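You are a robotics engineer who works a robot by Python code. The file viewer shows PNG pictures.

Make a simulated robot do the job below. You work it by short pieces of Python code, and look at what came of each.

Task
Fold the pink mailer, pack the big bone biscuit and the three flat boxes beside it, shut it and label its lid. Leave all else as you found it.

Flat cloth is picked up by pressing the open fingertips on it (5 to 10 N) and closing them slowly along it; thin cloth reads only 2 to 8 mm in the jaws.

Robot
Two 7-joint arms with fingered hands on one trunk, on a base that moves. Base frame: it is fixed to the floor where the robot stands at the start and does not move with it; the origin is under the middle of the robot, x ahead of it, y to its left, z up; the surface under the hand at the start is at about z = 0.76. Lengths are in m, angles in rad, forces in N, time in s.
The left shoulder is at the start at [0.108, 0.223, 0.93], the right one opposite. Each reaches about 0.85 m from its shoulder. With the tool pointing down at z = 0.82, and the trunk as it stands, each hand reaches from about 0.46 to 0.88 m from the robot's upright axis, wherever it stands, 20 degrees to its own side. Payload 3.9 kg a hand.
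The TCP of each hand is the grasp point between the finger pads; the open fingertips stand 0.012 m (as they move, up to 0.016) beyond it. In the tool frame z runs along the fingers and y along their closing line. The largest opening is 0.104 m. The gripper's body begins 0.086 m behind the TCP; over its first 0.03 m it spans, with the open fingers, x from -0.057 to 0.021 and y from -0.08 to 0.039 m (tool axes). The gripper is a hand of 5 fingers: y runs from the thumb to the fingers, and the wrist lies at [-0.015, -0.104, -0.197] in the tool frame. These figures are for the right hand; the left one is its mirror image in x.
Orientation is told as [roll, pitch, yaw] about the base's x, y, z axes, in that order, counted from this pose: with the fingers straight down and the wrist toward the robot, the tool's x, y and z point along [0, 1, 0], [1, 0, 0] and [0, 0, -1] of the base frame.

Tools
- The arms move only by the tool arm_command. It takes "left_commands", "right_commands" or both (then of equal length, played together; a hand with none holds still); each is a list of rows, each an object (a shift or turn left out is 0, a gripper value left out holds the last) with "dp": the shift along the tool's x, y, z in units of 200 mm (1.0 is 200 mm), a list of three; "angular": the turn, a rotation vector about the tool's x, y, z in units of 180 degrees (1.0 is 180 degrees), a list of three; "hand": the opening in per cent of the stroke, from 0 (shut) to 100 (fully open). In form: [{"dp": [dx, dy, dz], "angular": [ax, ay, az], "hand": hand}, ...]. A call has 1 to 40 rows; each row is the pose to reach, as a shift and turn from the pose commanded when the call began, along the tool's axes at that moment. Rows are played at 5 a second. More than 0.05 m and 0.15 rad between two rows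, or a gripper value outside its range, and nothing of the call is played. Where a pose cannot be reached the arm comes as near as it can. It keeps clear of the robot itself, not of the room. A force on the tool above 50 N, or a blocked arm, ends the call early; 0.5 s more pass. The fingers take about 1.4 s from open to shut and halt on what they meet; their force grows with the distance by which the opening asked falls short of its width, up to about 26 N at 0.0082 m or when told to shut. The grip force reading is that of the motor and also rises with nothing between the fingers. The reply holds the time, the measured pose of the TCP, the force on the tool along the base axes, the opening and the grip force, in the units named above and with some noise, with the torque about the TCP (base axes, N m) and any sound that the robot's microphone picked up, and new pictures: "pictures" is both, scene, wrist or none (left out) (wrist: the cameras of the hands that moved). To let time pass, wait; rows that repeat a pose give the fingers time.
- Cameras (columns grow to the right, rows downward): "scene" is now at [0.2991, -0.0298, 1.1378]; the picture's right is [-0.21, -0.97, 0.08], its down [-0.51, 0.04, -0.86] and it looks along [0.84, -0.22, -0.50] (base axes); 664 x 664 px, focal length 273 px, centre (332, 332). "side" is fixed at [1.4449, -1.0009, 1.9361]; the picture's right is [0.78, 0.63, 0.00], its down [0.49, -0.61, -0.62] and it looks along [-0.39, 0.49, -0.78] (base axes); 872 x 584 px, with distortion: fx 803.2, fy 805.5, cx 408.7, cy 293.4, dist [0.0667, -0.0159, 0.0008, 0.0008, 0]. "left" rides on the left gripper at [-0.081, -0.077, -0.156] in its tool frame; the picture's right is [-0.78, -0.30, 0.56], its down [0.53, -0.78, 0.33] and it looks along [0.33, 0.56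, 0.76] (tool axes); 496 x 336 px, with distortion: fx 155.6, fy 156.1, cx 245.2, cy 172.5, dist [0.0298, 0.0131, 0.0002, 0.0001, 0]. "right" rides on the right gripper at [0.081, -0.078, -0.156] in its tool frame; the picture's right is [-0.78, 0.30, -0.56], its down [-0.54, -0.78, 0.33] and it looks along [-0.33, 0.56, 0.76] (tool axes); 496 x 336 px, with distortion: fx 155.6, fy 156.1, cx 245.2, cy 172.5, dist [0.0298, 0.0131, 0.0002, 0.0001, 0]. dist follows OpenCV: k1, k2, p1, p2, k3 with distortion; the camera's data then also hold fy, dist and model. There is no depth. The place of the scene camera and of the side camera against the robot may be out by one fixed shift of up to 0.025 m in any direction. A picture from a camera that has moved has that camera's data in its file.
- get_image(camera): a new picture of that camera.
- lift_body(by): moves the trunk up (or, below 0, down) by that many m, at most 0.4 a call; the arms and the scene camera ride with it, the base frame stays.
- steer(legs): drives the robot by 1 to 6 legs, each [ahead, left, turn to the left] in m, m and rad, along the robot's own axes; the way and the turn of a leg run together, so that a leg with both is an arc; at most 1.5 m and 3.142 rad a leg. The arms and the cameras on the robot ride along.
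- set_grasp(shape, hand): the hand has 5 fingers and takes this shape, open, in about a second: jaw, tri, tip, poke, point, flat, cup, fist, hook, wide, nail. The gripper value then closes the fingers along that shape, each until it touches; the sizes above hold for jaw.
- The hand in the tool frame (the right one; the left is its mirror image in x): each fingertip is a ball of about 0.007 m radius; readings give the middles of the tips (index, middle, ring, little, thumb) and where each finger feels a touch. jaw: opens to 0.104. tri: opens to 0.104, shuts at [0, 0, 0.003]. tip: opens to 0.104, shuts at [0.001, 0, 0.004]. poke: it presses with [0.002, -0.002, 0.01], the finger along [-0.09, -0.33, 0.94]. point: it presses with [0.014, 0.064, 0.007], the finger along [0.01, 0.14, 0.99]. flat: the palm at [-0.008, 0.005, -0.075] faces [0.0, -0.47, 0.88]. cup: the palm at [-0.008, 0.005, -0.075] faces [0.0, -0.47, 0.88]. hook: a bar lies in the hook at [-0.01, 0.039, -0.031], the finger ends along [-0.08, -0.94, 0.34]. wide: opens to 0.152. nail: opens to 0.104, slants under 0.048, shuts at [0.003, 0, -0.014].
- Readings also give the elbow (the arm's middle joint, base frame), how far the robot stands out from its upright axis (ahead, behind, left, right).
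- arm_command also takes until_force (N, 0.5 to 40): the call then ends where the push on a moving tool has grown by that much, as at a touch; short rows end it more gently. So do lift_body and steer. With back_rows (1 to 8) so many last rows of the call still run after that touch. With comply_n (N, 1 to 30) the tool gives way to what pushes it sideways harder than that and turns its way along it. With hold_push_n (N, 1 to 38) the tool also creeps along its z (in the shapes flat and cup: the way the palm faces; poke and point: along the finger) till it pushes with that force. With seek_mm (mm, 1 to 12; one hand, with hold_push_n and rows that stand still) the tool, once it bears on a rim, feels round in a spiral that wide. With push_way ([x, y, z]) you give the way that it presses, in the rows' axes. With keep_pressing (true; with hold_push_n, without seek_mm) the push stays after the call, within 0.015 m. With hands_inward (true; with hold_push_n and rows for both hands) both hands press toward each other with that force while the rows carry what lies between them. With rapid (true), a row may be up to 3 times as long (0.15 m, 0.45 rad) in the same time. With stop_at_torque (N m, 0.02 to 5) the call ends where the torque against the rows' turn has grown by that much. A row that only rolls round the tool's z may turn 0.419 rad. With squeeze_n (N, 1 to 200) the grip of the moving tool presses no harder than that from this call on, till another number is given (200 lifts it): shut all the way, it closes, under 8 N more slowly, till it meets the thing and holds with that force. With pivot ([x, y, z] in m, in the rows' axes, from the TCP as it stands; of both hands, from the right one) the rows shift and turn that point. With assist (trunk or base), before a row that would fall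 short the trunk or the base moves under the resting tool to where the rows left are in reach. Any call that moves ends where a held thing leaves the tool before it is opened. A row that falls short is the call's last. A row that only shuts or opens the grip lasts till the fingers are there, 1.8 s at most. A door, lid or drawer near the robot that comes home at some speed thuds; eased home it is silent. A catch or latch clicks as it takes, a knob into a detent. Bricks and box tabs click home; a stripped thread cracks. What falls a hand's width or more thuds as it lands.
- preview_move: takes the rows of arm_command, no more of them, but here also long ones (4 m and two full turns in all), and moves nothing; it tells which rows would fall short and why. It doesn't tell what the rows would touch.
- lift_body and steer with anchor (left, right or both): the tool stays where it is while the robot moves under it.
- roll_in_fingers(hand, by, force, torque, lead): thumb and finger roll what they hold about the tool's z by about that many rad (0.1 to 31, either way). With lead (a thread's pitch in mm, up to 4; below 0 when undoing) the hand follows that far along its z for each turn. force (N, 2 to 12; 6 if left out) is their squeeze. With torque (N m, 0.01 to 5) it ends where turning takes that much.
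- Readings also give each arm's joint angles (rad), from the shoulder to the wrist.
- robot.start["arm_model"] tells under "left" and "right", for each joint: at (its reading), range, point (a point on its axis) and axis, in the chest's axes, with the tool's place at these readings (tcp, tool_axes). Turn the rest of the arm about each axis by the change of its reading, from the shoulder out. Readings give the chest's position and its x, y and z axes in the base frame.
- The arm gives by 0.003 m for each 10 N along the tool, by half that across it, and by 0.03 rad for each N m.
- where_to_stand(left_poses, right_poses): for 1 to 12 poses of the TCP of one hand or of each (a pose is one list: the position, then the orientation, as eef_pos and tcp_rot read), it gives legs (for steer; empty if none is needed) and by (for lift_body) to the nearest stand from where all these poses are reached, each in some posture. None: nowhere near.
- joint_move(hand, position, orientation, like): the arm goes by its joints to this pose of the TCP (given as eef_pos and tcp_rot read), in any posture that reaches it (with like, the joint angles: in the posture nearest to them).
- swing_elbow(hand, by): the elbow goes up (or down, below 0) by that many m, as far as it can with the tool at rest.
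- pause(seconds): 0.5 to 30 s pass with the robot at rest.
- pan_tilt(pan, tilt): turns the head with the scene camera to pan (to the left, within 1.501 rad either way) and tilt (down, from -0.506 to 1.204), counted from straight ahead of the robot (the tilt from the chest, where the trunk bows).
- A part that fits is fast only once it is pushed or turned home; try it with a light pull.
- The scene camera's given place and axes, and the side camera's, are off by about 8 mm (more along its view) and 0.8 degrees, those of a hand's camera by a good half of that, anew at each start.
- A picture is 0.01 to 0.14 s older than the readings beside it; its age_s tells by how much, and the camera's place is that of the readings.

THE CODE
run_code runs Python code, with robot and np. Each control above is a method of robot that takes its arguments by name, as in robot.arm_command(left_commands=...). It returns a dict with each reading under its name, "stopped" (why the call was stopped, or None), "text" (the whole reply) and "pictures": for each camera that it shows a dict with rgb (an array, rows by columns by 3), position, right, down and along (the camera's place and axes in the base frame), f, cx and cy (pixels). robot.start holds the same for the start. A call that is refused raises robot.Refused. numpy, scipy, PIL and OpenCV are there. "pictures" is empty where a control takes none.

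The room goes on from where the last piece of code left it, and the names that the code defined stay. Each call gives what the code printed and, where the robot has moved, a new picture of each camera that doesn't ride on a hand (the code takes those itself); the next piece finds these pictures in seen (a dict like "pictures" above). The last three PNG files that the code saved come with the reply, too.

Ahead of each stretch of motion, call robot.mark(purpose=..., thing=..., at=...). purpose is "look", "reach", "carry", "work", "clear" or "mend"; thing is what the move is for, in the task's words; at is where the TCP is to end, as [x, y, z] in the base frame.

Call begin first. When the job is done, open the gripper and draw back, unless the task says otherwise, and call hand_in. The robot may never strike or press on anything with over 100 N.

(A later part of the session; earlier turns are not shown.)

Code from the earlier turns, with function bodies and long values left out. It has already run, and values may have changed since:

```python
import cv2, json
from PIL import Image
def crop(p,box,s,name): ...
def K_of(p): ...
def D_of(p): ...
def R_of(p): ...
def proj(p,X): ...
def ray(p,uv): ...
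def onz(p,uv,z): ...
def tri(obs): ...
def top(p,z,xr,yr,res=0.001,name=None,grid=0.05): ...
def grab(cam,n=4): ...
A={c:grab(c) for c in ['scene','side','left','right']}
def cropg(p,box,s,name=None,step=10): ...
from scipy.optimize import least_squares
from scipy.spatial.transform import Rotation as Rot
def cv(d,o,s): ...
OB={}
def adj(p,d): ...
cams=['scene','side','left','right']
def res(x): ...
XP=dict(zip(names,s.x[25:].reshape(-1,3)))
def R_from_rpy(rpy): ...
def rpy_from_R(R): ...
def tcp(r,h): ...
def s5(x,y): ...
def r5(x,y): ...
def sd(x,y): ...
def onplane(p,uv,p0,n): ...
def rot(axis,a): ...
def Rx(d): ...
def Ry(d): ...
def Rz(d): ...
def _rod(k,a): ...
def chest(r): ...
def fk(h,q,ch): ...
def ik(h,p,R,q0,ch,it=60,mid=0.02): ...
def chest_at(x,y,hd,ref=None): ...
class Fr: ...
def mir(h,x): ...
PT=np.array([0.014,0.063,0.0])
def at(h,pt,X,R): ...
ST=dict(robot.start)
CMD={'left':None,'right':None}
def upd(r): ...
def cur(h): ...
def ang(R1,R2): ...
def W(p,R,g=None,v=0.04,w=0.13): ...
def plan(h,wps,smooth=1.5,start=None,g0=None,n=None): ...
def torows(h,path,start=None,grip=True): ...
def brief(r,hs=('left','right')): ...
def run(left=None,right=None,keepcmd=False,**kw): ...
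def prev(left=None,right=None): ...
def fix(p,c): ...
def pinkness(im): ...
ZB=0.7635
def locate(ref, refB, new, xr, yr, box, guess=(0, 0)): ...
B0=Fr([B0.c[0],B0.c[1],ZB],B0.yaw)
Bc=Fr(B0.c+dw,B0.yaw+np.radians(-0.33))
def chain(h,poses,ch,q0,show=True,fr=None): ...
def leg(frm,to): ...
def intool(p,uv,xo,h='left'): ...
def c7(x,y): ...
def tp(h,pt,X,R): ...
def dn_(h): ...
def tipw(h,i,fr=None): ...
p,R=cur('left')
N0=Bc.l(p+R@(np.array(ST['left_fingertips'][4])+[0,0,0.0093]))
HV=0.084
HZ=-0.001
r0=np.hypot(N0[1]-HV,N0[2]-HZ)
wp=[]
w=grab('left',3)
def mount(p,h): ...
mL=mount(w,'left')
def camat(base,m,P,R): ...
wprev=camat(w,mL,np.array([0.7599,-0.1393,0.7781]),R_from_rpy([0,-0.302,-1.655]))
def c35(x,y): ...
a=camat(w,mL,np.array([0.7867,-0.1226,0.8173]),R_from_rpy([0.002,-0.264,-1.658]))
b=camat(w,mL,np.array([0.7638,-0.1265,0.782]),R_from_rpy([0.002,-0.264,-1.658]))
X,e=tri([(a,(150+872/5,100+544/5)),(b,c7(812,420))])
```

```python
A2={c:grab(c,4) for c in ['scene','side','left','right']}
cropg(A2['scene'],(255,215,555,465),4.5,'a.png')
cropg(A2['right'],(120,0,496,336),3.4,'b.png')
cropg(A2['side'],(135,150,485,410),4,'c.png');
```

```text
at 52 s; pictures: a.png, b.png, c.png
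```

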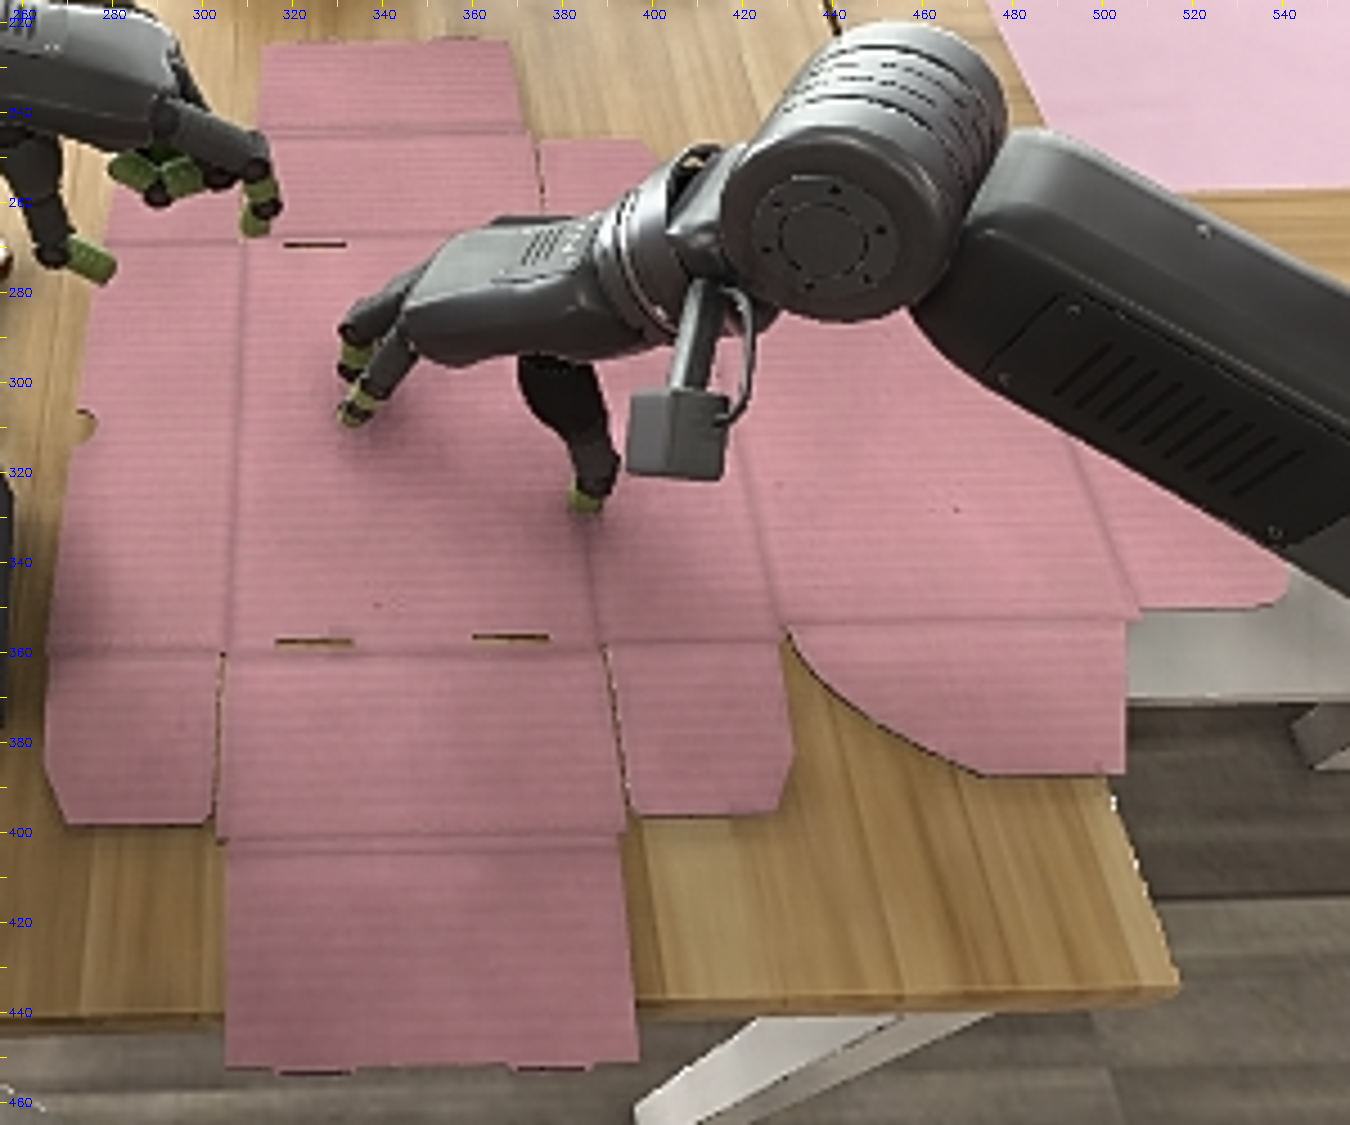

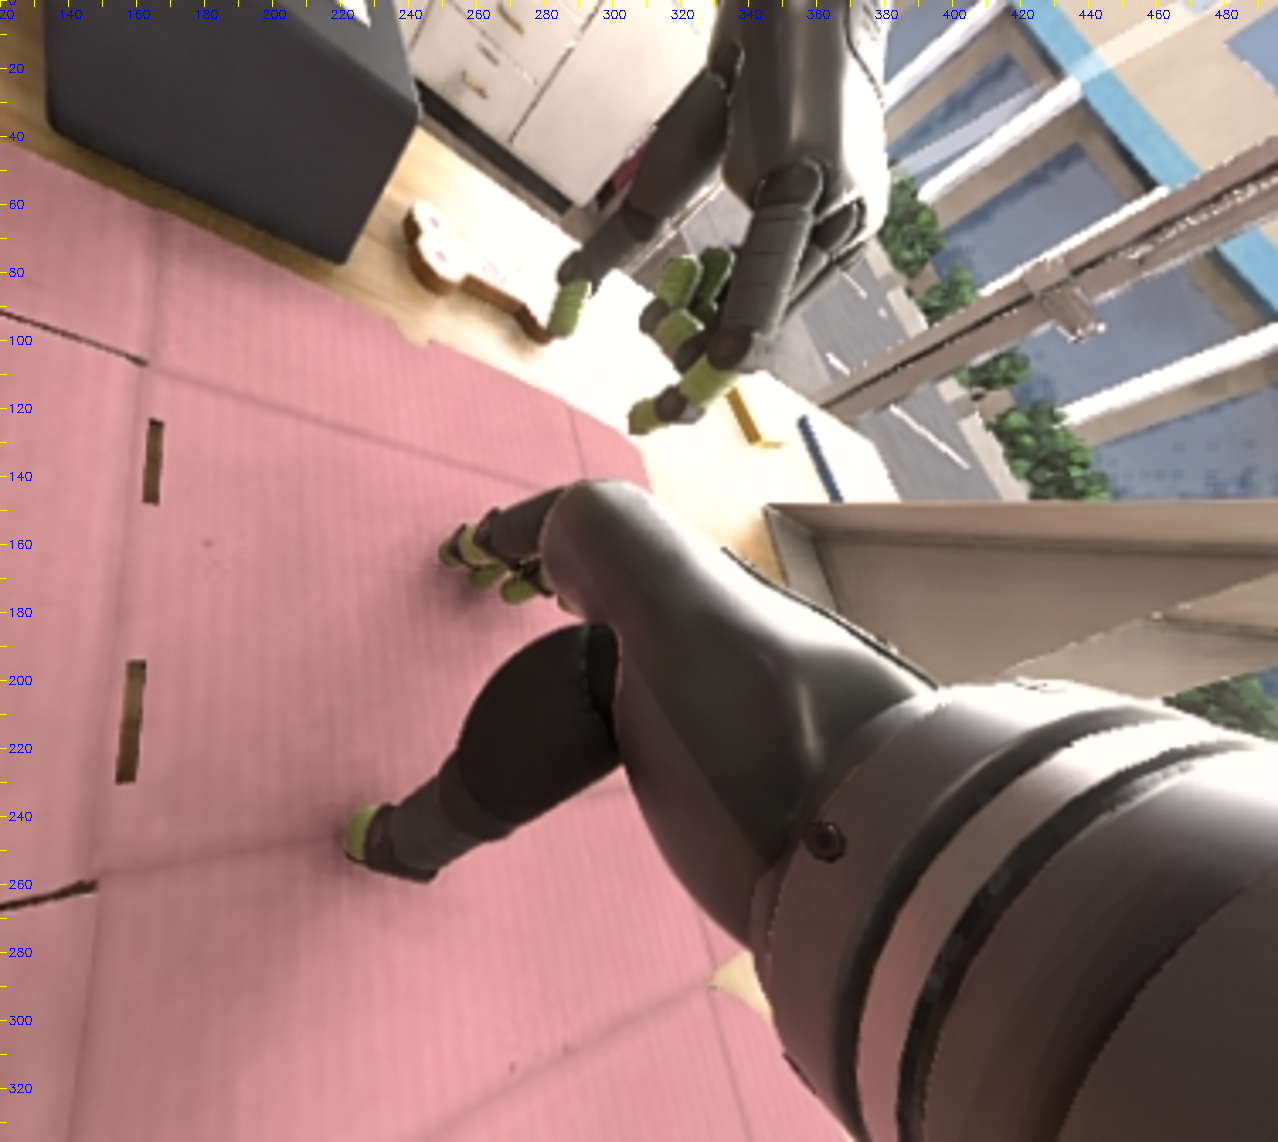

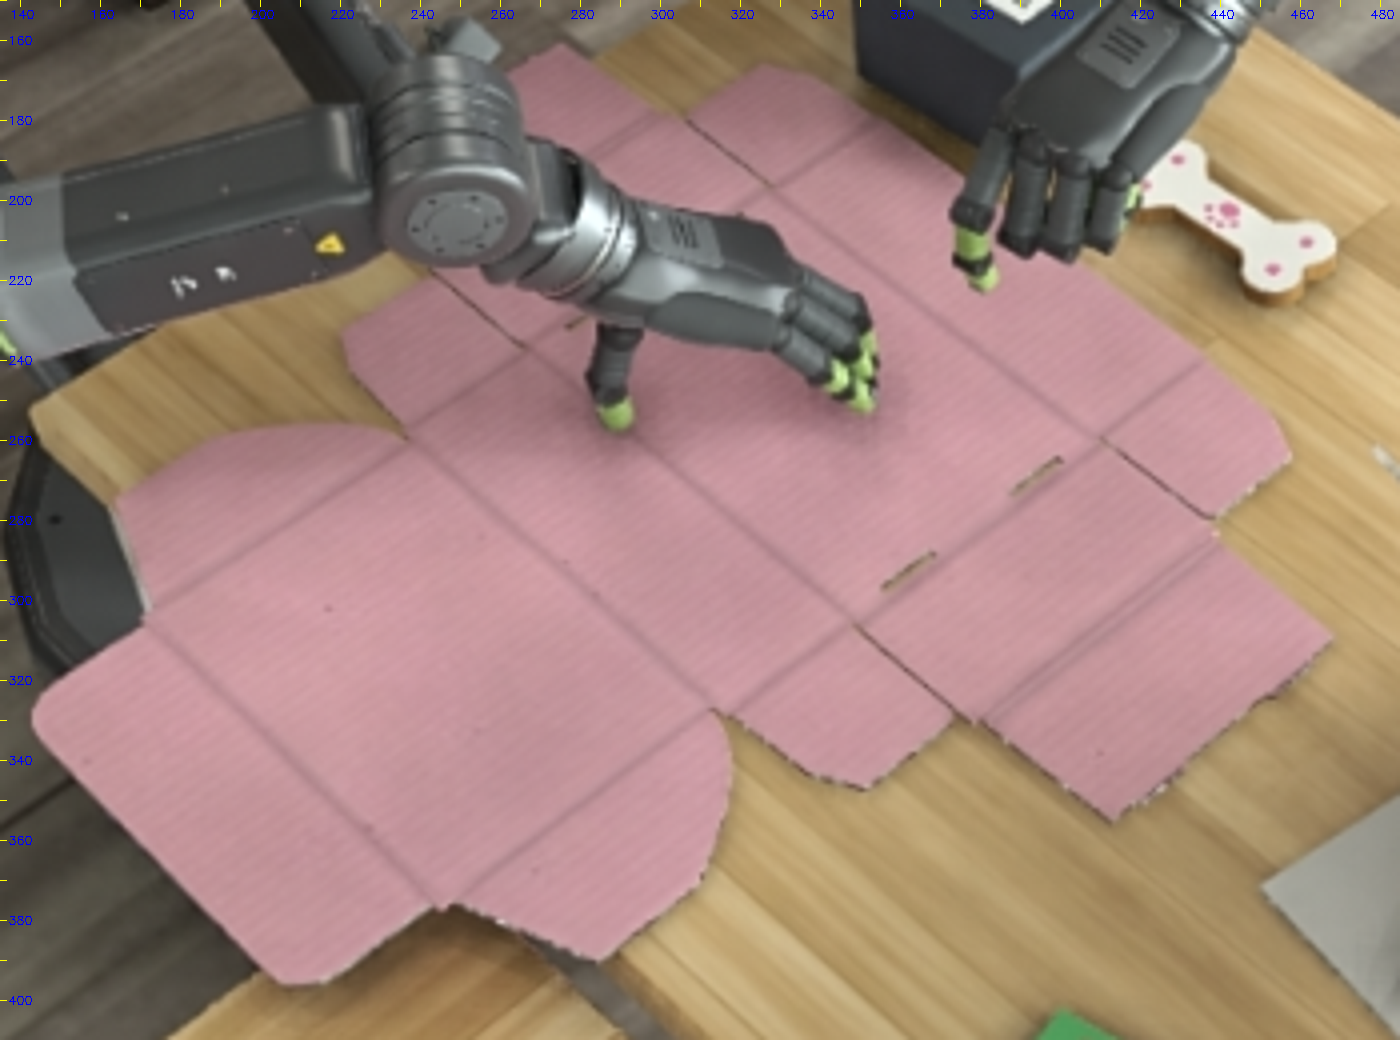

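```python
OB2={}
OB2['scene']=cv(dict(FN=(223,653),BN=(604,645),sN1=(315,642),sN2=(511,636.5),sF1=(315,245),iN1=(226,1068),iN2=(639,1060),oN1=(217,844),oN2=(626,833),eFN_out=(68,824),eFN_h=(50,652),eFN_ch=(45,767),eFN_in=(211,823),
  eBN_in=(634,816),eBN_out=(778,813),eBN_ch=(794,755),LN=(786,626),wN1=(981,775),wN2=(1126,773),LtN=(1141,617),wN3=(1126,619),iF1=(262,43),iF2=(508,41),dot1=(377,605),dot2=(956,510),eBF_in=(541,141),eBF_out=(645,139),
  tkN=(1138,607),tab1=(273,1070),tab2=(355,1070),tab3=(511,1066),tab4=(592,1066),str1=(400,836),str2=(400,851),notch1=(77,410),notch2=(74,442),Lidx=(256,221),Lth=(98,265),Ridx=(353,414),T2=(1180,983)),(255,215),4.5)
OB2['right']=cv(dict(FN=(148,363),BN=(98,885),sN1=(153.5,463),sN2=(131,722),dot1=(207,544),LF=(710,987),eFN_h=(162,212),notch1=(430,340),notch2=(395,320),Lidx=(644,418),Lth=(565,318),dot3=(514,1067)),(120,0),3.4)
OB2['side']=cv(dict(FN=(775,187),BN=(524,348),FF=(1101,437),BF=(855,624),sF1=(1037,476),sF2=(909,571),iN1=(562,42),eFN_out=(763,64),eFN_h=(875,117),eBN_out=(341,334),LN=(408,440),wN1=(207,440),wN2=(116,499),LtN=(141,622),
  iF1=(1334,637),iF2=(1114,822),dot2=(328,608),LF=(714,709),eFF_out=(1292,457),eBF_in=(956,718),eBF_out=(865,789),wF2=(599,960),wF1=(701,877),LtF=(443,910),T2=(31,408),Lidx=(984,279),Rth=(617,415),dot3=(482,537),eFN_in=(686,117)),(135,150),4)
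OB2['left']={**cv(dict(FN=(925,274),FF=(302,585),BN=(643,122),sN1=(809,228),sN2=(675,152),sF1=(307,512),dot1=(705,227),notch1=(601,683),notch2=(686,654),eFF_out=(225,797),LN=(570,94),Ridx=(485,357),Rth=(508,200)),(150,60),3.5)}
A2['left']=w
tipsW={}
for k,h,i in (('Lidx','left',0),('Lth','left',4),('Ridx','right',0),('Rth','right',4)):
    P,R=tcp(ST,h); tipsW[k]=P+R@np.array(ST[h+'_fingertips'][i])
def adjc(p,d,shift=np.zeros(3)):
    R0=R_of(p); q=dict(p); q['position']=p['position']+d[:3]@R0+shift
    q['right'],q['down'],q['along']=Rot.from_rotvec(d[3:]).as_matrix()@R0; return q
free3=['lb1','lb2','lb3','lb4','bone1','bone3','bone4','paw','T1','T2']
bn=sorted({k for O in (OB,OB2) for c in cams for k in O[c]}-set(free3)-set(tipsW)-{'bone2'})
ini=[]
for n in bn:
    for O,AA,B_ in ((OB2,A2,Bc),(OB,A,B0)):
        cc=[c for c in cams if n in O[c]]
        if cc: ini.append(B_.l(onz(AA[cc[0]],O[cc[0]][n],0.762)[0])[:2]); break
def unpack(x):
    return x[:24].reshape(4,6),x[24:27],x[27],x[28:31],x[31:34],x[34:34+3*len(free3)].reshape(-1,3),x[34+3*len(free3):].reshape(-1,2)
sg={'scene':[0.005]*3+[0.01]*3,'side':[0.015]*3+[0.01]*3,'left':[0.003]*3+[0.006]*3,'right':[0.003]*3+[0.006]*3}
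def res2(x,rep=False):
    D,sh,z,b0,b1,F3,BP=unpack(x); r=[]
    for O,AA,b in ((OB,A,b0),(OB2,A2,b1)):
        F=Fr([b[0],b[1],z],b[2]); pts=dict(zip(bn,F.w(np.c_[BP,np.zeros(len(BP))]))); pts.update(zip(free3,F3)); pts.update(tipsW)
        for i,c in enumerate(cams):
            q=adjc(AA[c],D[i],sh if c=='scene' else np.zeros(3)); ns=[n for n in O[c] if n in pts]
            e=proj(q,np.array([pts[n] for n in ns]))-np.array([O[c][n] for n in ns]); r.append((e/0.5).ravel())
            if rep: print(c,{n:np.round(v,1).tolist() for n,v in zip(ns,e) if np.linalg.norm(v)>1.0 or n in tipsW},round(float(np.sqrt((e**2).mean())),2))
    for i,c in enumerate(cams): r.append(D[i]/sg[c])
    r.append(sh/0.015); r.append([(z-0.762)/0.0007])
    c4=BP[[bn.index(n) for n in ('FN','BN','FF','BF')]]
    r.append(c4.mean(0)/1e-5); r.append([(c4[2,1]+c4[3,1]-c4[0,1]-c4[1,1])/1e-5])
    return np.concatenate(r)
x0=np.r_[np.zeros(27),0.762,B0.c[:2],B0.yaw,Bc.c[:2],Bc.yaw,np.array([XP[n] for n in free3]).ravel(),np.array(ini).ravel()]
s=least_squares(res2,x0,loss='soft_l1',x_scale=0.001); res2(s.x,True)
D,SH,zb,b0,b1,F3,BP=unpack(s.x); print(np.round(D,4),SH,zb,b0,b1)
CAL=dict(zip(cams,D))
def fix(p,c): return adjc(p,CAL[c],SH if c=='scene' else np.zeros(3))
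def look(c,n=3): return fix(grab(c,n),c)
print({n:np.round(v*1000,1).tolist() for n,v in zip(bn,BP)}); print({n:np.round(v,4).tolist() for n,v in zip(free3,F3)})
XW=dict(zip(free3,F3)); Bold=Bc; Bc=Fr([b1[0],b1[1],zb],b1[2]); print(Bold.l(Bc.c),Bc.l(XW['T1']),Bc.l(XW['T2']))
```

```text
scene {} 0.34
side {'eFN_h': [1.1, 1.1]} 0.39
left {} 0.27
right {'T2': [-0.2, 1.6]} 0.39
scene {'eFN_in': [-1.5, -0.1], 'wN1': [1.3, -0.3], 'iF1': [1.0, 0.2], 'notch2': [-0.1, 1.2], 'Lidx': [-0.3, -0.1], 'Lth': [0.8, -0.5], 'Ridx': [0.5, -0.4]} 0.41
side {'Lidx': [0.0, -1.4], 'Rth': [0.4, -0.0], 'dot3': [21.1, 5.7], 'eFN_in': [-0.0, -1.1]} 2.9
left {'eFF_out': [-12.3, -5.6], 'Ridx': [0.3, 0.8], 'Rth': [0.2, 0.7]} 2.66
right {'eFN_h': [-0.9, 0.5], 'Lidx': [0.6, -0.8], 'Lth': [0.4, 1.3]} 0.52
[[ 0.0005 -0.002   0.0119 -0.0073  0.0045 -0.0146]
 [ 0.0091  0.0028 -0.0077 -0.0064 -0.007  -0.0024]
 [ 0.0014 -0.0023  0.0056  0.0057  0.0036 -0.0029]
 [ 0.0013  0.0007 -0.0073  0.0001  0.0111 -0.0034]] [ 0.00798908 -0.0048674   0.00534447] 0.7629511024346136 [ 0.70247411 -0.25070586 -0.11331875] [ 0.69057558 -0.25233054 -0.12054671]
{'BF': [121.4, -80.7], 'BN': [-121.4, -80.8], 'FF': [121.8, 80.7], 'FN': [-121.8, 80.8], 'LF': [113.3, -158.8], 'LN': [-113.6, -159.6], 'LtF': [113.7, -312.3], 'LtN': [-110.2, -314.0], 'dot1': [-100.1, 14.4], 'dot2': [-55.8, -248.7], 'dot3': [-1.5, -152.0], 'eBF_in': [194.3, -84.6], 'eBF_out': [194.0, -140.3], 'eBN_ch': [-171.1, -152.0], 'eBN_in': [-194.4, -85.1], 'eBN_out': [-194.2, -140.4], 'eFF_out': [192.8, 139.5], 'eFN_ch': [-171.8, 150.9], 'eFN_h': [-121.5, 155.0], 'eFN_in': [-195.9, 85.2], 'eFN_out': [-195.9, 138.8], 'iF1': [283.5, 72.3], 'iF2': [283.3, -72.3], 'iN1': [-285.1, 72.8], 'iN2': [-284.4, -74.2], 'notch1': [10.9, 156.9], 'notch2': [-12.7, 156.5], 'oN1':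 [-203.7, 80.1], 'oN2': [-202.9, -80.6], 'sF1': [115.8, 42.5], 'sF2': [116.2, -41.3], 'sN1': [-117.9, 41.4], 'sN2': [-117.7, -42.3], 'str1': [-202.2, 8.2], 'str2': [-208.2, 8.4], 'tab1': [-286.2, 56.1], 'tab2': [-286.6, 27.0], 'tab3': [-285.9, -28.4], 'tab4': [-286.3, -57.1], 'tkN': [-106.0, -313.4], 'wF1': [179.0, -222.2], 'wF2': [180.2, -280.4], 'wN1': [-180.0, -227.2], 'wN2': [-180.4, -281.2], 'wN3': [-111.7, -306.2]}
{'lb1': [0.6539, -0.0406, 0.8361], 'lb2': [0.5783, -0.0389, 0.8362], 'lb3': [0.5816, 0.0762, 0.8361], 'lb4': [0.6591, 0.0734, 0.8365], 'bone1': [0.7355, -0.0434, 0.7721], 'bone3': [0.8233, -0.0505, 0.7727], 'bone4': [0.8244, -0.0213, 0.7701], 'paw': [0.7809, -0.0305, 0.7729], 'T1': [0.4671, 0.1269, 0.7608], 'T2': [0.3987, -0.4951, 0.7597]}
[ 0.00278389  0.00251526 -0.0005489 ] [-0.26746518  0.34963286 -0.00218938] [-0.26061068 -0.27609763 -0.00329001]
at 52 s; pictures: none, as the robot has not moved
```

```python
LU,LV,HW=0.1215,0.0807,0.078
def Th(p,ax,deg):
    M=np.eye(4); Rr=rot(ax,np.radians(deg)); M[:3,:3]=Rr; M[:3,3]=np.array(p)-Rr@np.array(p); return M
ANG0=dict(front=0,back=0,lid=0,tuck=0,eFN=0,eFF=0,eBN=0,eBF=0,oN=0,iN=0,oF=0,iF=0,wN=0,wF=0)
def panels(a,B):
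    a={**ANG0,**a}; z=-0.001; out={}
    def add(n,M,poly):
        P=np.c_[np.array(poly,float),np.full(len(poly),z),np.ones(len(poly))]@M.T; out[n]=B.w(P[:,:3])
    I=np.eye(4); add('floor',I,[(-LU,-LV),(LU,-LV),(LU,LV),(-LU,LV)])
    Mf=Th([0,LV,z],[1,0,0],a['front']); add('front',Mf,[(-LU,LV),(LU,LV),(LU,0.157),(-LU,0.157)])
    Mb=Th([0,-LV,z],[-1,0,0],a['back']); add('back',Mb,[(-LU,-LV),(-LU,-0.159),(LU,-0.159),(LU,-LV)])
    Ml=Mb@Th([0,-0.159,z],[-1,0,0],a['lid']); add('lid',Ml,[(-0.113,-0.159),(-0.112,-0.313),(0.112,-0.313),(0.113,-0.159)])
    Mt=Ml@Th([0,-0.313,z],[-1,0,0],a['tuck']); add('tuck',Mt,[(-0.106,-0.313),(-0.106,-0.372),(-0.093,-0.386),(0.093,-0.386),(0.106,-0.372),(0.106,-0.313)])
    for s,n in ((-1,'N'),(1,'F')):
        ax=[0,-s,0]
        for t,m,Mw in ((1,'F',Mf),(-1,'B',Mb)):
            add('e'+m+n,Mw@Th([s*0.1205,0,z],ax,a['e'+m+n]),[(s*0.1205,t*0.0845),(s*0.1945,t*0.085),(s*0.1945,t*0.140),(s*0.171,t*0.152),(s*0.1205,t*0.155)])
        Mo=Th([s*LU,0,z],ax,a['o'+n]); add('o'+n,Mo,[(s*LU,-LV),(s*0.202,-LV),(s*0.202,LV),(s*LU,LV)])
        Ms=Mo@Th([s*0.202,0,z],ax,a['i'+n]/2); Mi=Ms@Th([s*0.208,0,z],ax,a['i'+n]/2)
        add('s'+n,Ms,[(s*0.202,-0.075),(s*0.208,-0.075),(s*0.208,0.075),(s*0.202,0.075)])
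        add('i'+n,Mi,[(s*0.208,-0.075),(s*0.284,-0.073),(s*0.284,0.073),(s*0.208,0.075)])
        add('w'+n,Ml@Th([s*0.113,0,z],ax,a['w'+n]),[(s*0.113,-0.160),(s*0.135,-0.168),(s*0.158,-0.19),(s*0.180,-0.226),(s*0.180,-0.281),(s*0.112,-0.306)])
    return out
def overlay(p,a,B,box,s,name=None,sph=None,extra=None):
    im=cropg(p,box,s); ov=im.copy()
    if a is not None:
        for n,P in panels(a,B).items():
            Q=np.vstack([np.linspace(P[i],P[(i+1)%len(P)],6) for i in range(len(P))]); uv=(proj(p,Q)-box[:2])*s
            if np.abs(uv).max()<2e4: cv2.polylines(ov,[np.round(uv).astype(np.int32)],True,(0,255,255),1,cv2.LINE_AA)
    if sph is not None:
        for c in sph:
            uv=(proj(p,c[:3])[0]-box[:2])*s; d=(c[:3]-p['position'])@p['along']
            if d>0.03: cv2.circle(ov,tuple(np.round(uv).astype(int).tolist()),int(c[3]/d*p['f']*s),(255,255,0),1,cv2.LINE_AA)
    if extra is not None:
        for P in extra:
            uv=(proj(p,P)-box[:2])*s; cv2.polylines(ov,[np.round(uv).astype(np.int32)],True,(255,0,0),1,cv2.LINE_AA)
    im=cv2.addWeighted(im,0.35,ov,0.65,0)
    if name: Image.fromarray(im).save(name)
    return im
MCP=np.array([[0.010,0.024,-0.080],[-0.011,0.024,-0.083],[-0.031,0.020,-0.082],[-0.048,0.012,-0.088]])
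LEN=np.array([[0.046,0.025,0.019],[0.049,0.027,0.019],[0.047,0.026,0.019],[0.042,0.022,0.018]])
def seg(a,b,ra,rb,n=4): return [np.r_[a+(b-a)*t,ra+(rb-ra)*t] for t in np.linspace(0,1,n)]
def handsph(h,tips):
    tips=mir(h,tips); S_=[];N=[]
    def add(n,l): S_.extend(l); N.extend([n]*len(l))
    for i,nm in enumerate(('idx','mid','ring','lit')):
        d=tips[i]-MCP[i]; Dd=np.hypot(d[1],d[2]); l=LEN[i]
        ks=np.linspace(0,2.0,81); e=l[0]+l[1]*np.exp(1j*ks)+l[2]*np.exp(1.7j*ks); k=ks[np.argmin(abs(abs(e)-Dd))]
        e=l[0]+l[1]*np.exp(1j*k)+l[2]*np.exp(1.7j*k); ro=(d[1]+1j*d[2])/e
        j1=l[0]*ro; j2=j1+l[1]*np.exp(1j*k)*ro
        P1=MCP[i]+[d[0]*0.5,j1.real,j1.imag]; P2=MCP[i]+[d[0]*0.8,j2.real,j2.imag]
        add(nm+'1',seg(MCP[i],P1,0.011,0.0095,5)); add(nm+'2',seg(P1,P2,0.0095,0.0085,4)[1:]); add(nm+'3',seg(P2,tips[i],0.0085,0.0075,4)[1:])
    c=np.array([0.004,-0.045,-0.112]); d=tips[4]-c; Dd=np.linalg.norm(d); u=d/Dd; o=np.array([0,-1.,0]); o-=u*(o@u); o/=np.linalg.norm(o)
    b=np.sqrt(max(0.116**2-Dd**2,0))*0.42
    P1=c+u*Dd*0.46+o*b*0.9; P2=c+u*Dd*0.82+o*b*0.8
    add('th1',seg(c,P1,0.018,0.013,5)); add('th2',seg(P1,P2,0.012,0.01,5)[1:]); add('th3',seg(P2,tips[4],0.01,0.0078,4)[1:])
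    for x in (0.004,-0.017,-0.04): add('palm',seg(np.array([x,0.012,-0.084]),np.array([-0.015+(x+0.017)*0.7,-0.048,-0.124]),0.018,0.022,5))
    add('flange',seg(np.array([-0.015,-0.063,-0.143]),np.array([-0.015,-0.085,-0.172]),0.036,0.04,3)); add('wrist',[np.array([-0.015,-0.104,-0.197,0.055])])
    add('cam',[np.array([0.087,-0.087,-0.168,0.03])]); add('strut',seg(np.array([0.02,-0.075,-0.16]),np.array([0.07,-0.085,-0.166]),0.012,0.012,4))
    S_=np.array(S_); S_[:,:3]=mir(h,S_[:,:3]); return S_,N
def wsph(hs,p,R): return np.c_[p+hs[0][:,:3]@R.T,hs[0][:,3]]
def dpoly(X,P):
    n=np.cross(P[1]-P[0],P[2]-P[1]); n/=np.linalg.norm(n); dn=(X-P[0])@n; ins=np.ones(len(X),bool); de=np.full(len(X),9.)
    for i in range(len(P)):
        a,b=P[i],P[(i+1)%len(P)]; e=b-a; ins&=(np.cross(e,X-a)@n)>=0
        t=np.clip((X-a)@e/(e@e),0,1); de=np.minimum(de,np.linalg.norm(X-a-t[:,None]*e,axis=1))
    return np.where(ins,np.abs(dn),de)-0.001
def dbox(X,F,lo,hi):
    L=F.l(X); q=np.maximum(np.array(lo)-L,L-np.array(hi)); return np.linalg.norm(np.maximum(q,0),axis=1)+np.minimum(q.max(1),0)
ZT=0.7603; ZB=0.7627
tv=XW['T1']-XW['T2']; TF=Fr([XW['T2'][0],XW['T2'][1],ZT],np.arctan2(tv[1],tv[0])-np.pi/2); TWID=np.linalg.norm(tv[:2])
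WF=Fr([0,0,0],0)
OBS={'table':(TF,[0,0,-0.035],[1.14,TWID,0]),'leg':(TF,[0.02,0.02,-0.76],[0.12,0.12,0]),'legL':(TF,[0.02,TWID-0.12,-0.76],[0.12,TWID-0.02,0]),'table2':(TF,[0.30,-1.2,-0.06],[1.1,-0.012,-0.015]),
 'printer':(WF,[0.556,-0.067,ZT],[0.677,0.044,0.837]),'label':(WF,[0.578,0.04,0.833],[0.66,0.077,0.838]),'bone':(Bc,[0.0,0.198,-0.003],[0.122,0.26,0.011])}
def clear(hs,p,R,a=None,B=None,lim=0.012,other=None,skip=()):
    Sx=wsph(hs,p,R); X=Sx[:,:3]; out={}
    ds={n:dbox(X,*o)-Sx[:,3] for n,o in OBS.items()}
    if a is not None: ds.update({n:dpoly(X,P)-Sx[:,3] for n,P in panels(a,B).items()})
    if other is not None: ds['hand']=(np.linalg.norm(X[:,None]-other[None,:,:3],axis=2)-other[None,:,3]).min(1)-Sx[:,3]
    for n,d in ds.items():
        i=int(np.argmin(d))
        if d[i]<lim and n not in skip: out[n]=(hs[1][i],int(round(d[i]*1000)))
    return out
def hnow(h): return handsph(h,np.array(ST[h+'_fingertips']))
sp=np.vstack([wsph(hnow(h),*tcp(ST,h)) for h in ('left','right')])
overlay(fix(A2['scene'],'scene'),{},Bc,(140,160,560,470),3,'a.png',sp); overlay(fix(A2['side'],'side'),{},Bc,(130,60,520,410),3,'b.png',sp);
print(TF.yaw,TWID)
```

```text
-0.10959275905056653 0.625768031438037
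at 52 s; pictures: a.png, b.png
```

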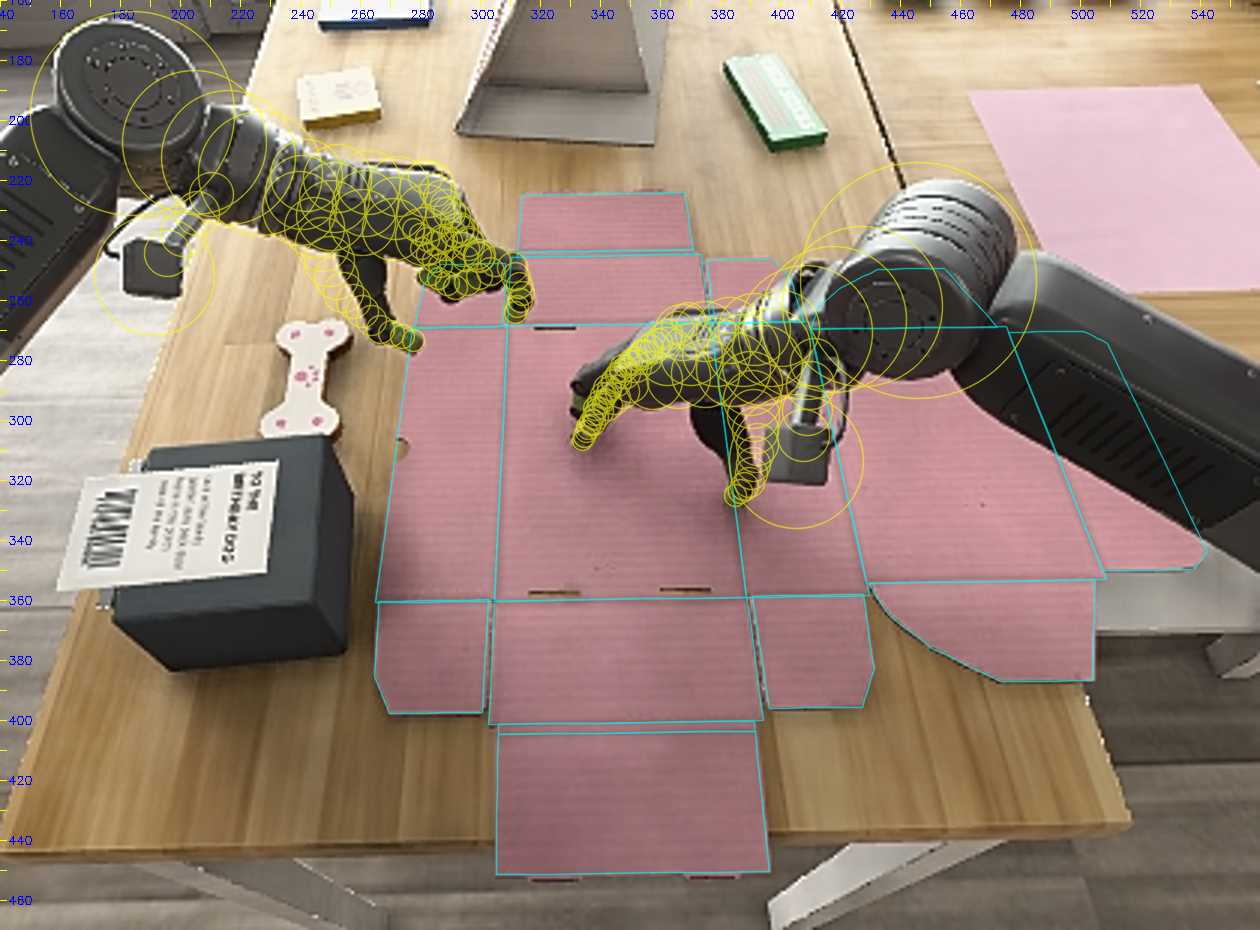

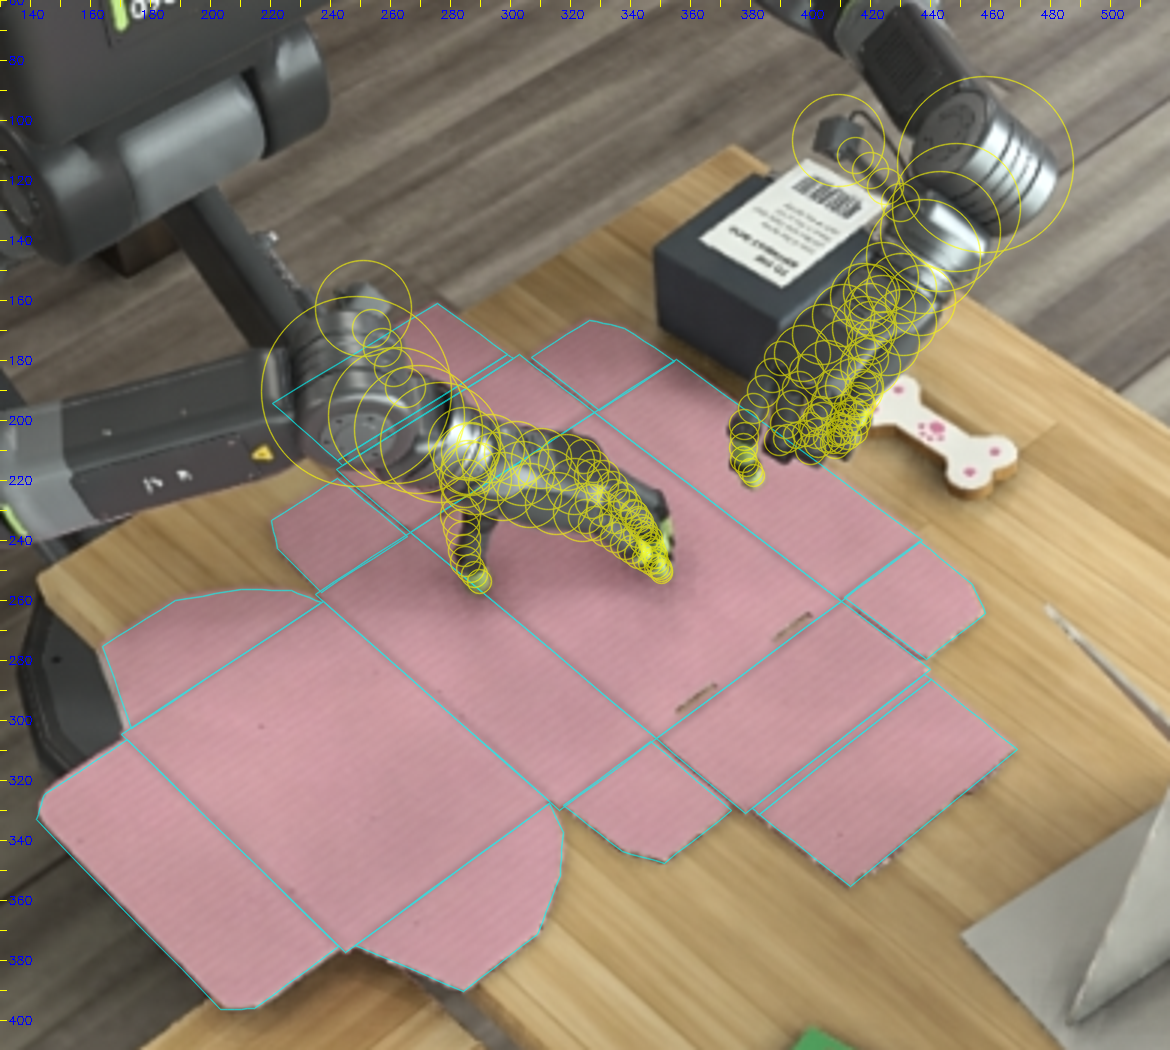

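```python
import inspect
_old=handsph
def handsph(h,tips):
    S_,N=_old(h,tips); S_=S_.copy(); S_[:,:3]=mir(h,S_[:,:3]); t=mir(h,tips)[4]
    c=np.array([0.002,-0.033,-0.108]); d=t-c; Dd=np.linalg.norm(d); u=d/Dd; o=np.array([0,-1.,0]); o-=u*(o@u); o/=np.linalg.norm(o)
    b=np.sqrt(max(0.1145**2-Dd**2,0))*0.42
    P1=c+u*Dd*0.46+o*b*0.75; P2=c+u*Dd*0.84+o*b*0.9
    new=seg(c,P1,0.019,0.013,5)+seg(P1,P2,0.012,0.01,5)[1:]+seg(P2,t,0.01,0.0078,4)[1:]
    S_[[i for i,n in enumerate(N) if n.startswith('th')]]=np.array(new)
    S_[N.index('cam')]=[0.085,-0.084,-0.165,0.023]
    S_[:,:3]=mir(h,S_[:,:3]); return S_,N
def check(h,path,hs,a=None,B=None,other=None,lim=0.012,skip=(),ikq=True):
    q=np.array(ST[h+'_joint angles']); ch=chest(ST)
    for i,(p,R,g) in enumerate(path):
        o=other[min(i,len(other)-1)] if isinstance(other,list) else other
        aa=a(i,p,R) if callable(a) else a
        c=clear(hs(g) if callable(hs) else hs,p,R,aa,B or Bc,lim,o,skip)
        if ikq:
            q,e,an,P=ik(h,p,R,q,ch,30)
            if e>0.002 or an>0.01: c['ik']=(round(e,3),round(an,2))
            arm=np.array(seg(P[3],P[5],0.06,0.045,8))
            for n,ob in OBS.items():
                dd=(dbox(arm[:,:3],*ob)-arm[:,3]).min()
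                if dd<0.02: c['arm-'+n]=int(dd*1000)
            if aa is not None:
                for n,PP in panels(aa,B or Bc).items():
                    dd=(dpoly(arm[:,:3],PP)-arm[:,3]).min()
                    if dd<0.015: c['arm-'+n]=int(dd*1000)
        if c: print('   ',h,i,c)
    if ikq: print('   ',h,len(path),'rows, end q',np.round(q,2),'elbow',np.round(P[3],2))
CMD['right']=None
p,R=cur('right')
pa,Ra=at('right',PT,Bc.w([-0.135,-0.34,0.06]),Bc.ori(45,45))
pathR=plan('right',[W(p+[0,0,0.035]+Bc.R@np.array([-0.005,-0.025,0]),R,v=0.03),W(Bc.w([-0.1,-0.25,0.08]),Bc.ori(52,20)),W(pa,Ra)],smooth=2)
RLh=Bc.ori(-80,0); pLh=Bc.w([-0.005,0.02,0.012])
pl,Rl=cur('left')
w0=W(pl,Rl); w0['t']=3
pathL=plan('left',[w0,W(pLh+[0,0.02,0.03],Bc.ori(-83,6),v=0.025),W(pLh,RLh,v=0.015)],smooth=2)
hsR=hnow('right'); hsL=hnow('left')
check('right',pathR,hsR,{},other=[wsph(hsL,p,R) for p,R,g in pathL],lim=0.015); check('left',pathL,hsL,{})
prev(left=pathL,right=pathR);
```

```text
right 0 {'table': ('mid3', 8), 'floor': ('mid3', 6), 'back': ('th3', 6)}
    right 10 {'ik': (np.float64(0.004), np.float64(0.01))}
    right 11 {'ik': (np.float64(0.013), np.float64(0.04))}
    right 12 {'ik': (np.float64(0.016), np.float64(0.04))}
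    right 13 rows, end q [ 2.32  2.06 -2.55  1.74  2.84 -0.86 -1.89] elbow [ 0.05 -0.67  0.98]
    left 10 {'floor': ('th3', 11)}
    left 11 {'table': ('th3', 11), 'floor': ('th3', 8)}
    left 12 rows, end q [ 1.22  0.38 -1.14  1.47  1.38 -1.15 -0.49] elbow [0.54 0.13 0.93]
13 rows: every row is in reach
left fingertips at the last pose, as now bent (base frame): [[0.691, -0.271, 0.777], [0.697, -0.228, 0.82], [0.712, -0.224, 0.829], [0.724, -0.222, 0.835], [0.687, -0.194, 0.778]]
right fingertips at the last pose, as now bent (base frame): [[0.519, -0.582, 0.814], [0.53, -0.594, 0.814], [0.539, -0.609, 0.817], [0.536, -0.63, 0.829], [0.457, -0.636, 0.735]]
at 54 s; pictures: scene, side
```

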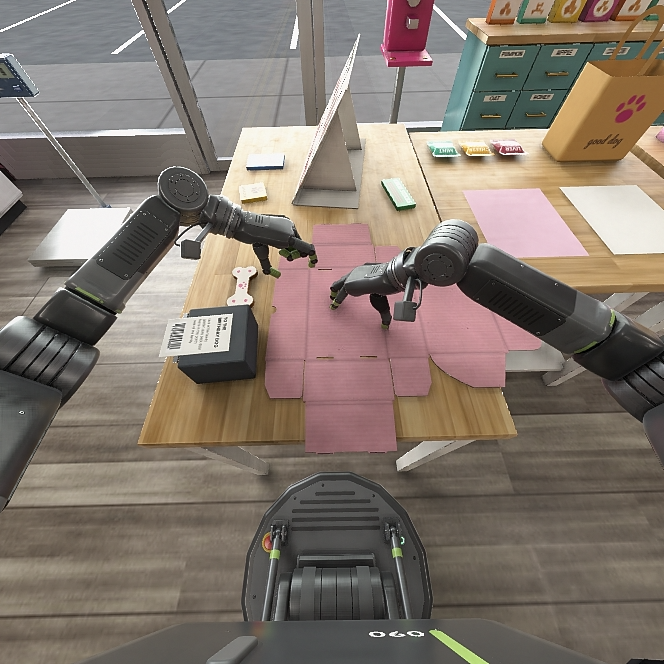

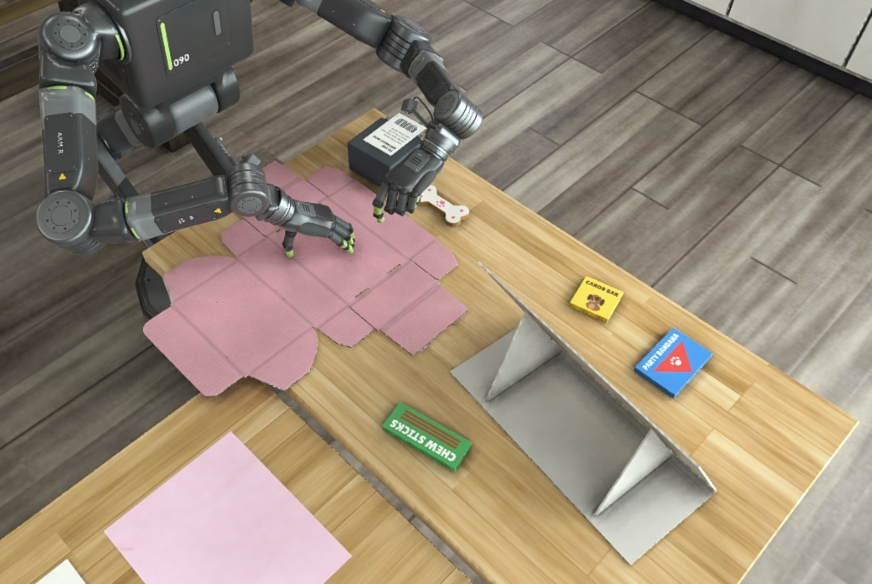

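```python
robot.mark(purpose='reach',thing='pink mailer lid and back wall',at=pa.tolist())
r=run(left=pathL,right=pathR)
p,R=cur('left')
r=run(left=[(p,R,60.)]*5,hold_push_n=8,keep_pressing=True); print(r['left_fingertips'])
r=robot.set_grasp(shape='point',hand='right'); brief(r,['right']); print(r['right_fingertips'],r['right_elbow'])
TIPS_POINT=np.array(r['right_fingertips'])
sp=np.vstack([wsph(hnow(h),*tcp(ST,h)) for h in ('left','right')])
overlay(look('side'),{},Bc,(0,100,420,410),3,'a.png',sp); cropg(look('right'),(100,40,400,300),4,'b.png');
```

```text
t 58.3 stopped: None
  left [ 0.6895 -0.2352  0.7741] [-0.007 -0.014 -1.517] F [-0.8, -0.6, -0.8] M [0.0, 0.03, -0.05] gap 0.062 0.2 q [ 1.22  0.39 -1.15  1.46  1.4  -1.13 -0.5 ]
  right [ 0.4869 -0.6129  0.7749] [ 0.002 -0.78   0.666] F [-0.1, 0.7, -0.2] M [0.0, 0.0, 0.01] gap 0.0982 0.1 q [-0.28  0.64  0.66  1.66  2.14 -1.25 -1.43]
  | left joints allow a turn about the tool's z of: [1.571, -3.665]
  | right joints allow a turn about the tool's z of: [1.047, -2.094]
t 59.6 stopped: None
  left [ 0.6894 -0.2345  0.7684] [ 0.002 -0.006 -1.514] F [0.0, 0.9, 8.4] M [0.36, 0.0, -0.03] gap 0.0618 0.0 q [ 1.22  0.38 -1.16  1.46  1.39 -1.12 -0.5 ]
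  | left_mean force: [-0.04, 0.57, 5.08]
  | left_still pressing with: 8
  | left_touch: [-, -, -, -, [0.0042, -0.0386, 0.0045]]
  | right_mean force: [-0.11, -0.09, 0.16]
  | left joints allow a turn about the tool's z of: [1.571, -2.094]
[[0.0003, 0.0383, -0.0037], [0.0088, -0.0038, -0.0466], [0.0246, -0.0064, -0.056], [0.0362, -0.0093, -0.0628], [-0.0008, -0.0388, -0.0038]]
t 61.2 stopped: None
  right [ 0.488  -0.6131  0.776 ] [ 0.002 -0.781  0.662] F [0.1, 0.1, 0.7] M [0.03, 0.02, 0.01] gap 0.0 0.0 q [-0.28  0.64  0.66  1.67  2.14 -1.25 -1.43]
  | left_still pressing with: 8
  | left_touch: [-, -, -, -, [0.0031, -0.0389, 0.0058]]
[[0.0149, 0.0679, -0.0022], [-0.0098, -0.0076, -0.0513], [-0.0251, -0.0096, -0.0568], [-0.036, -0.0114, -0.0605], [0.0177, 0.0333, -0.0283]] [0.0837, -0.5774, 0.8315]
at 61 s; pictures: scene, side, a.png, b.png
```

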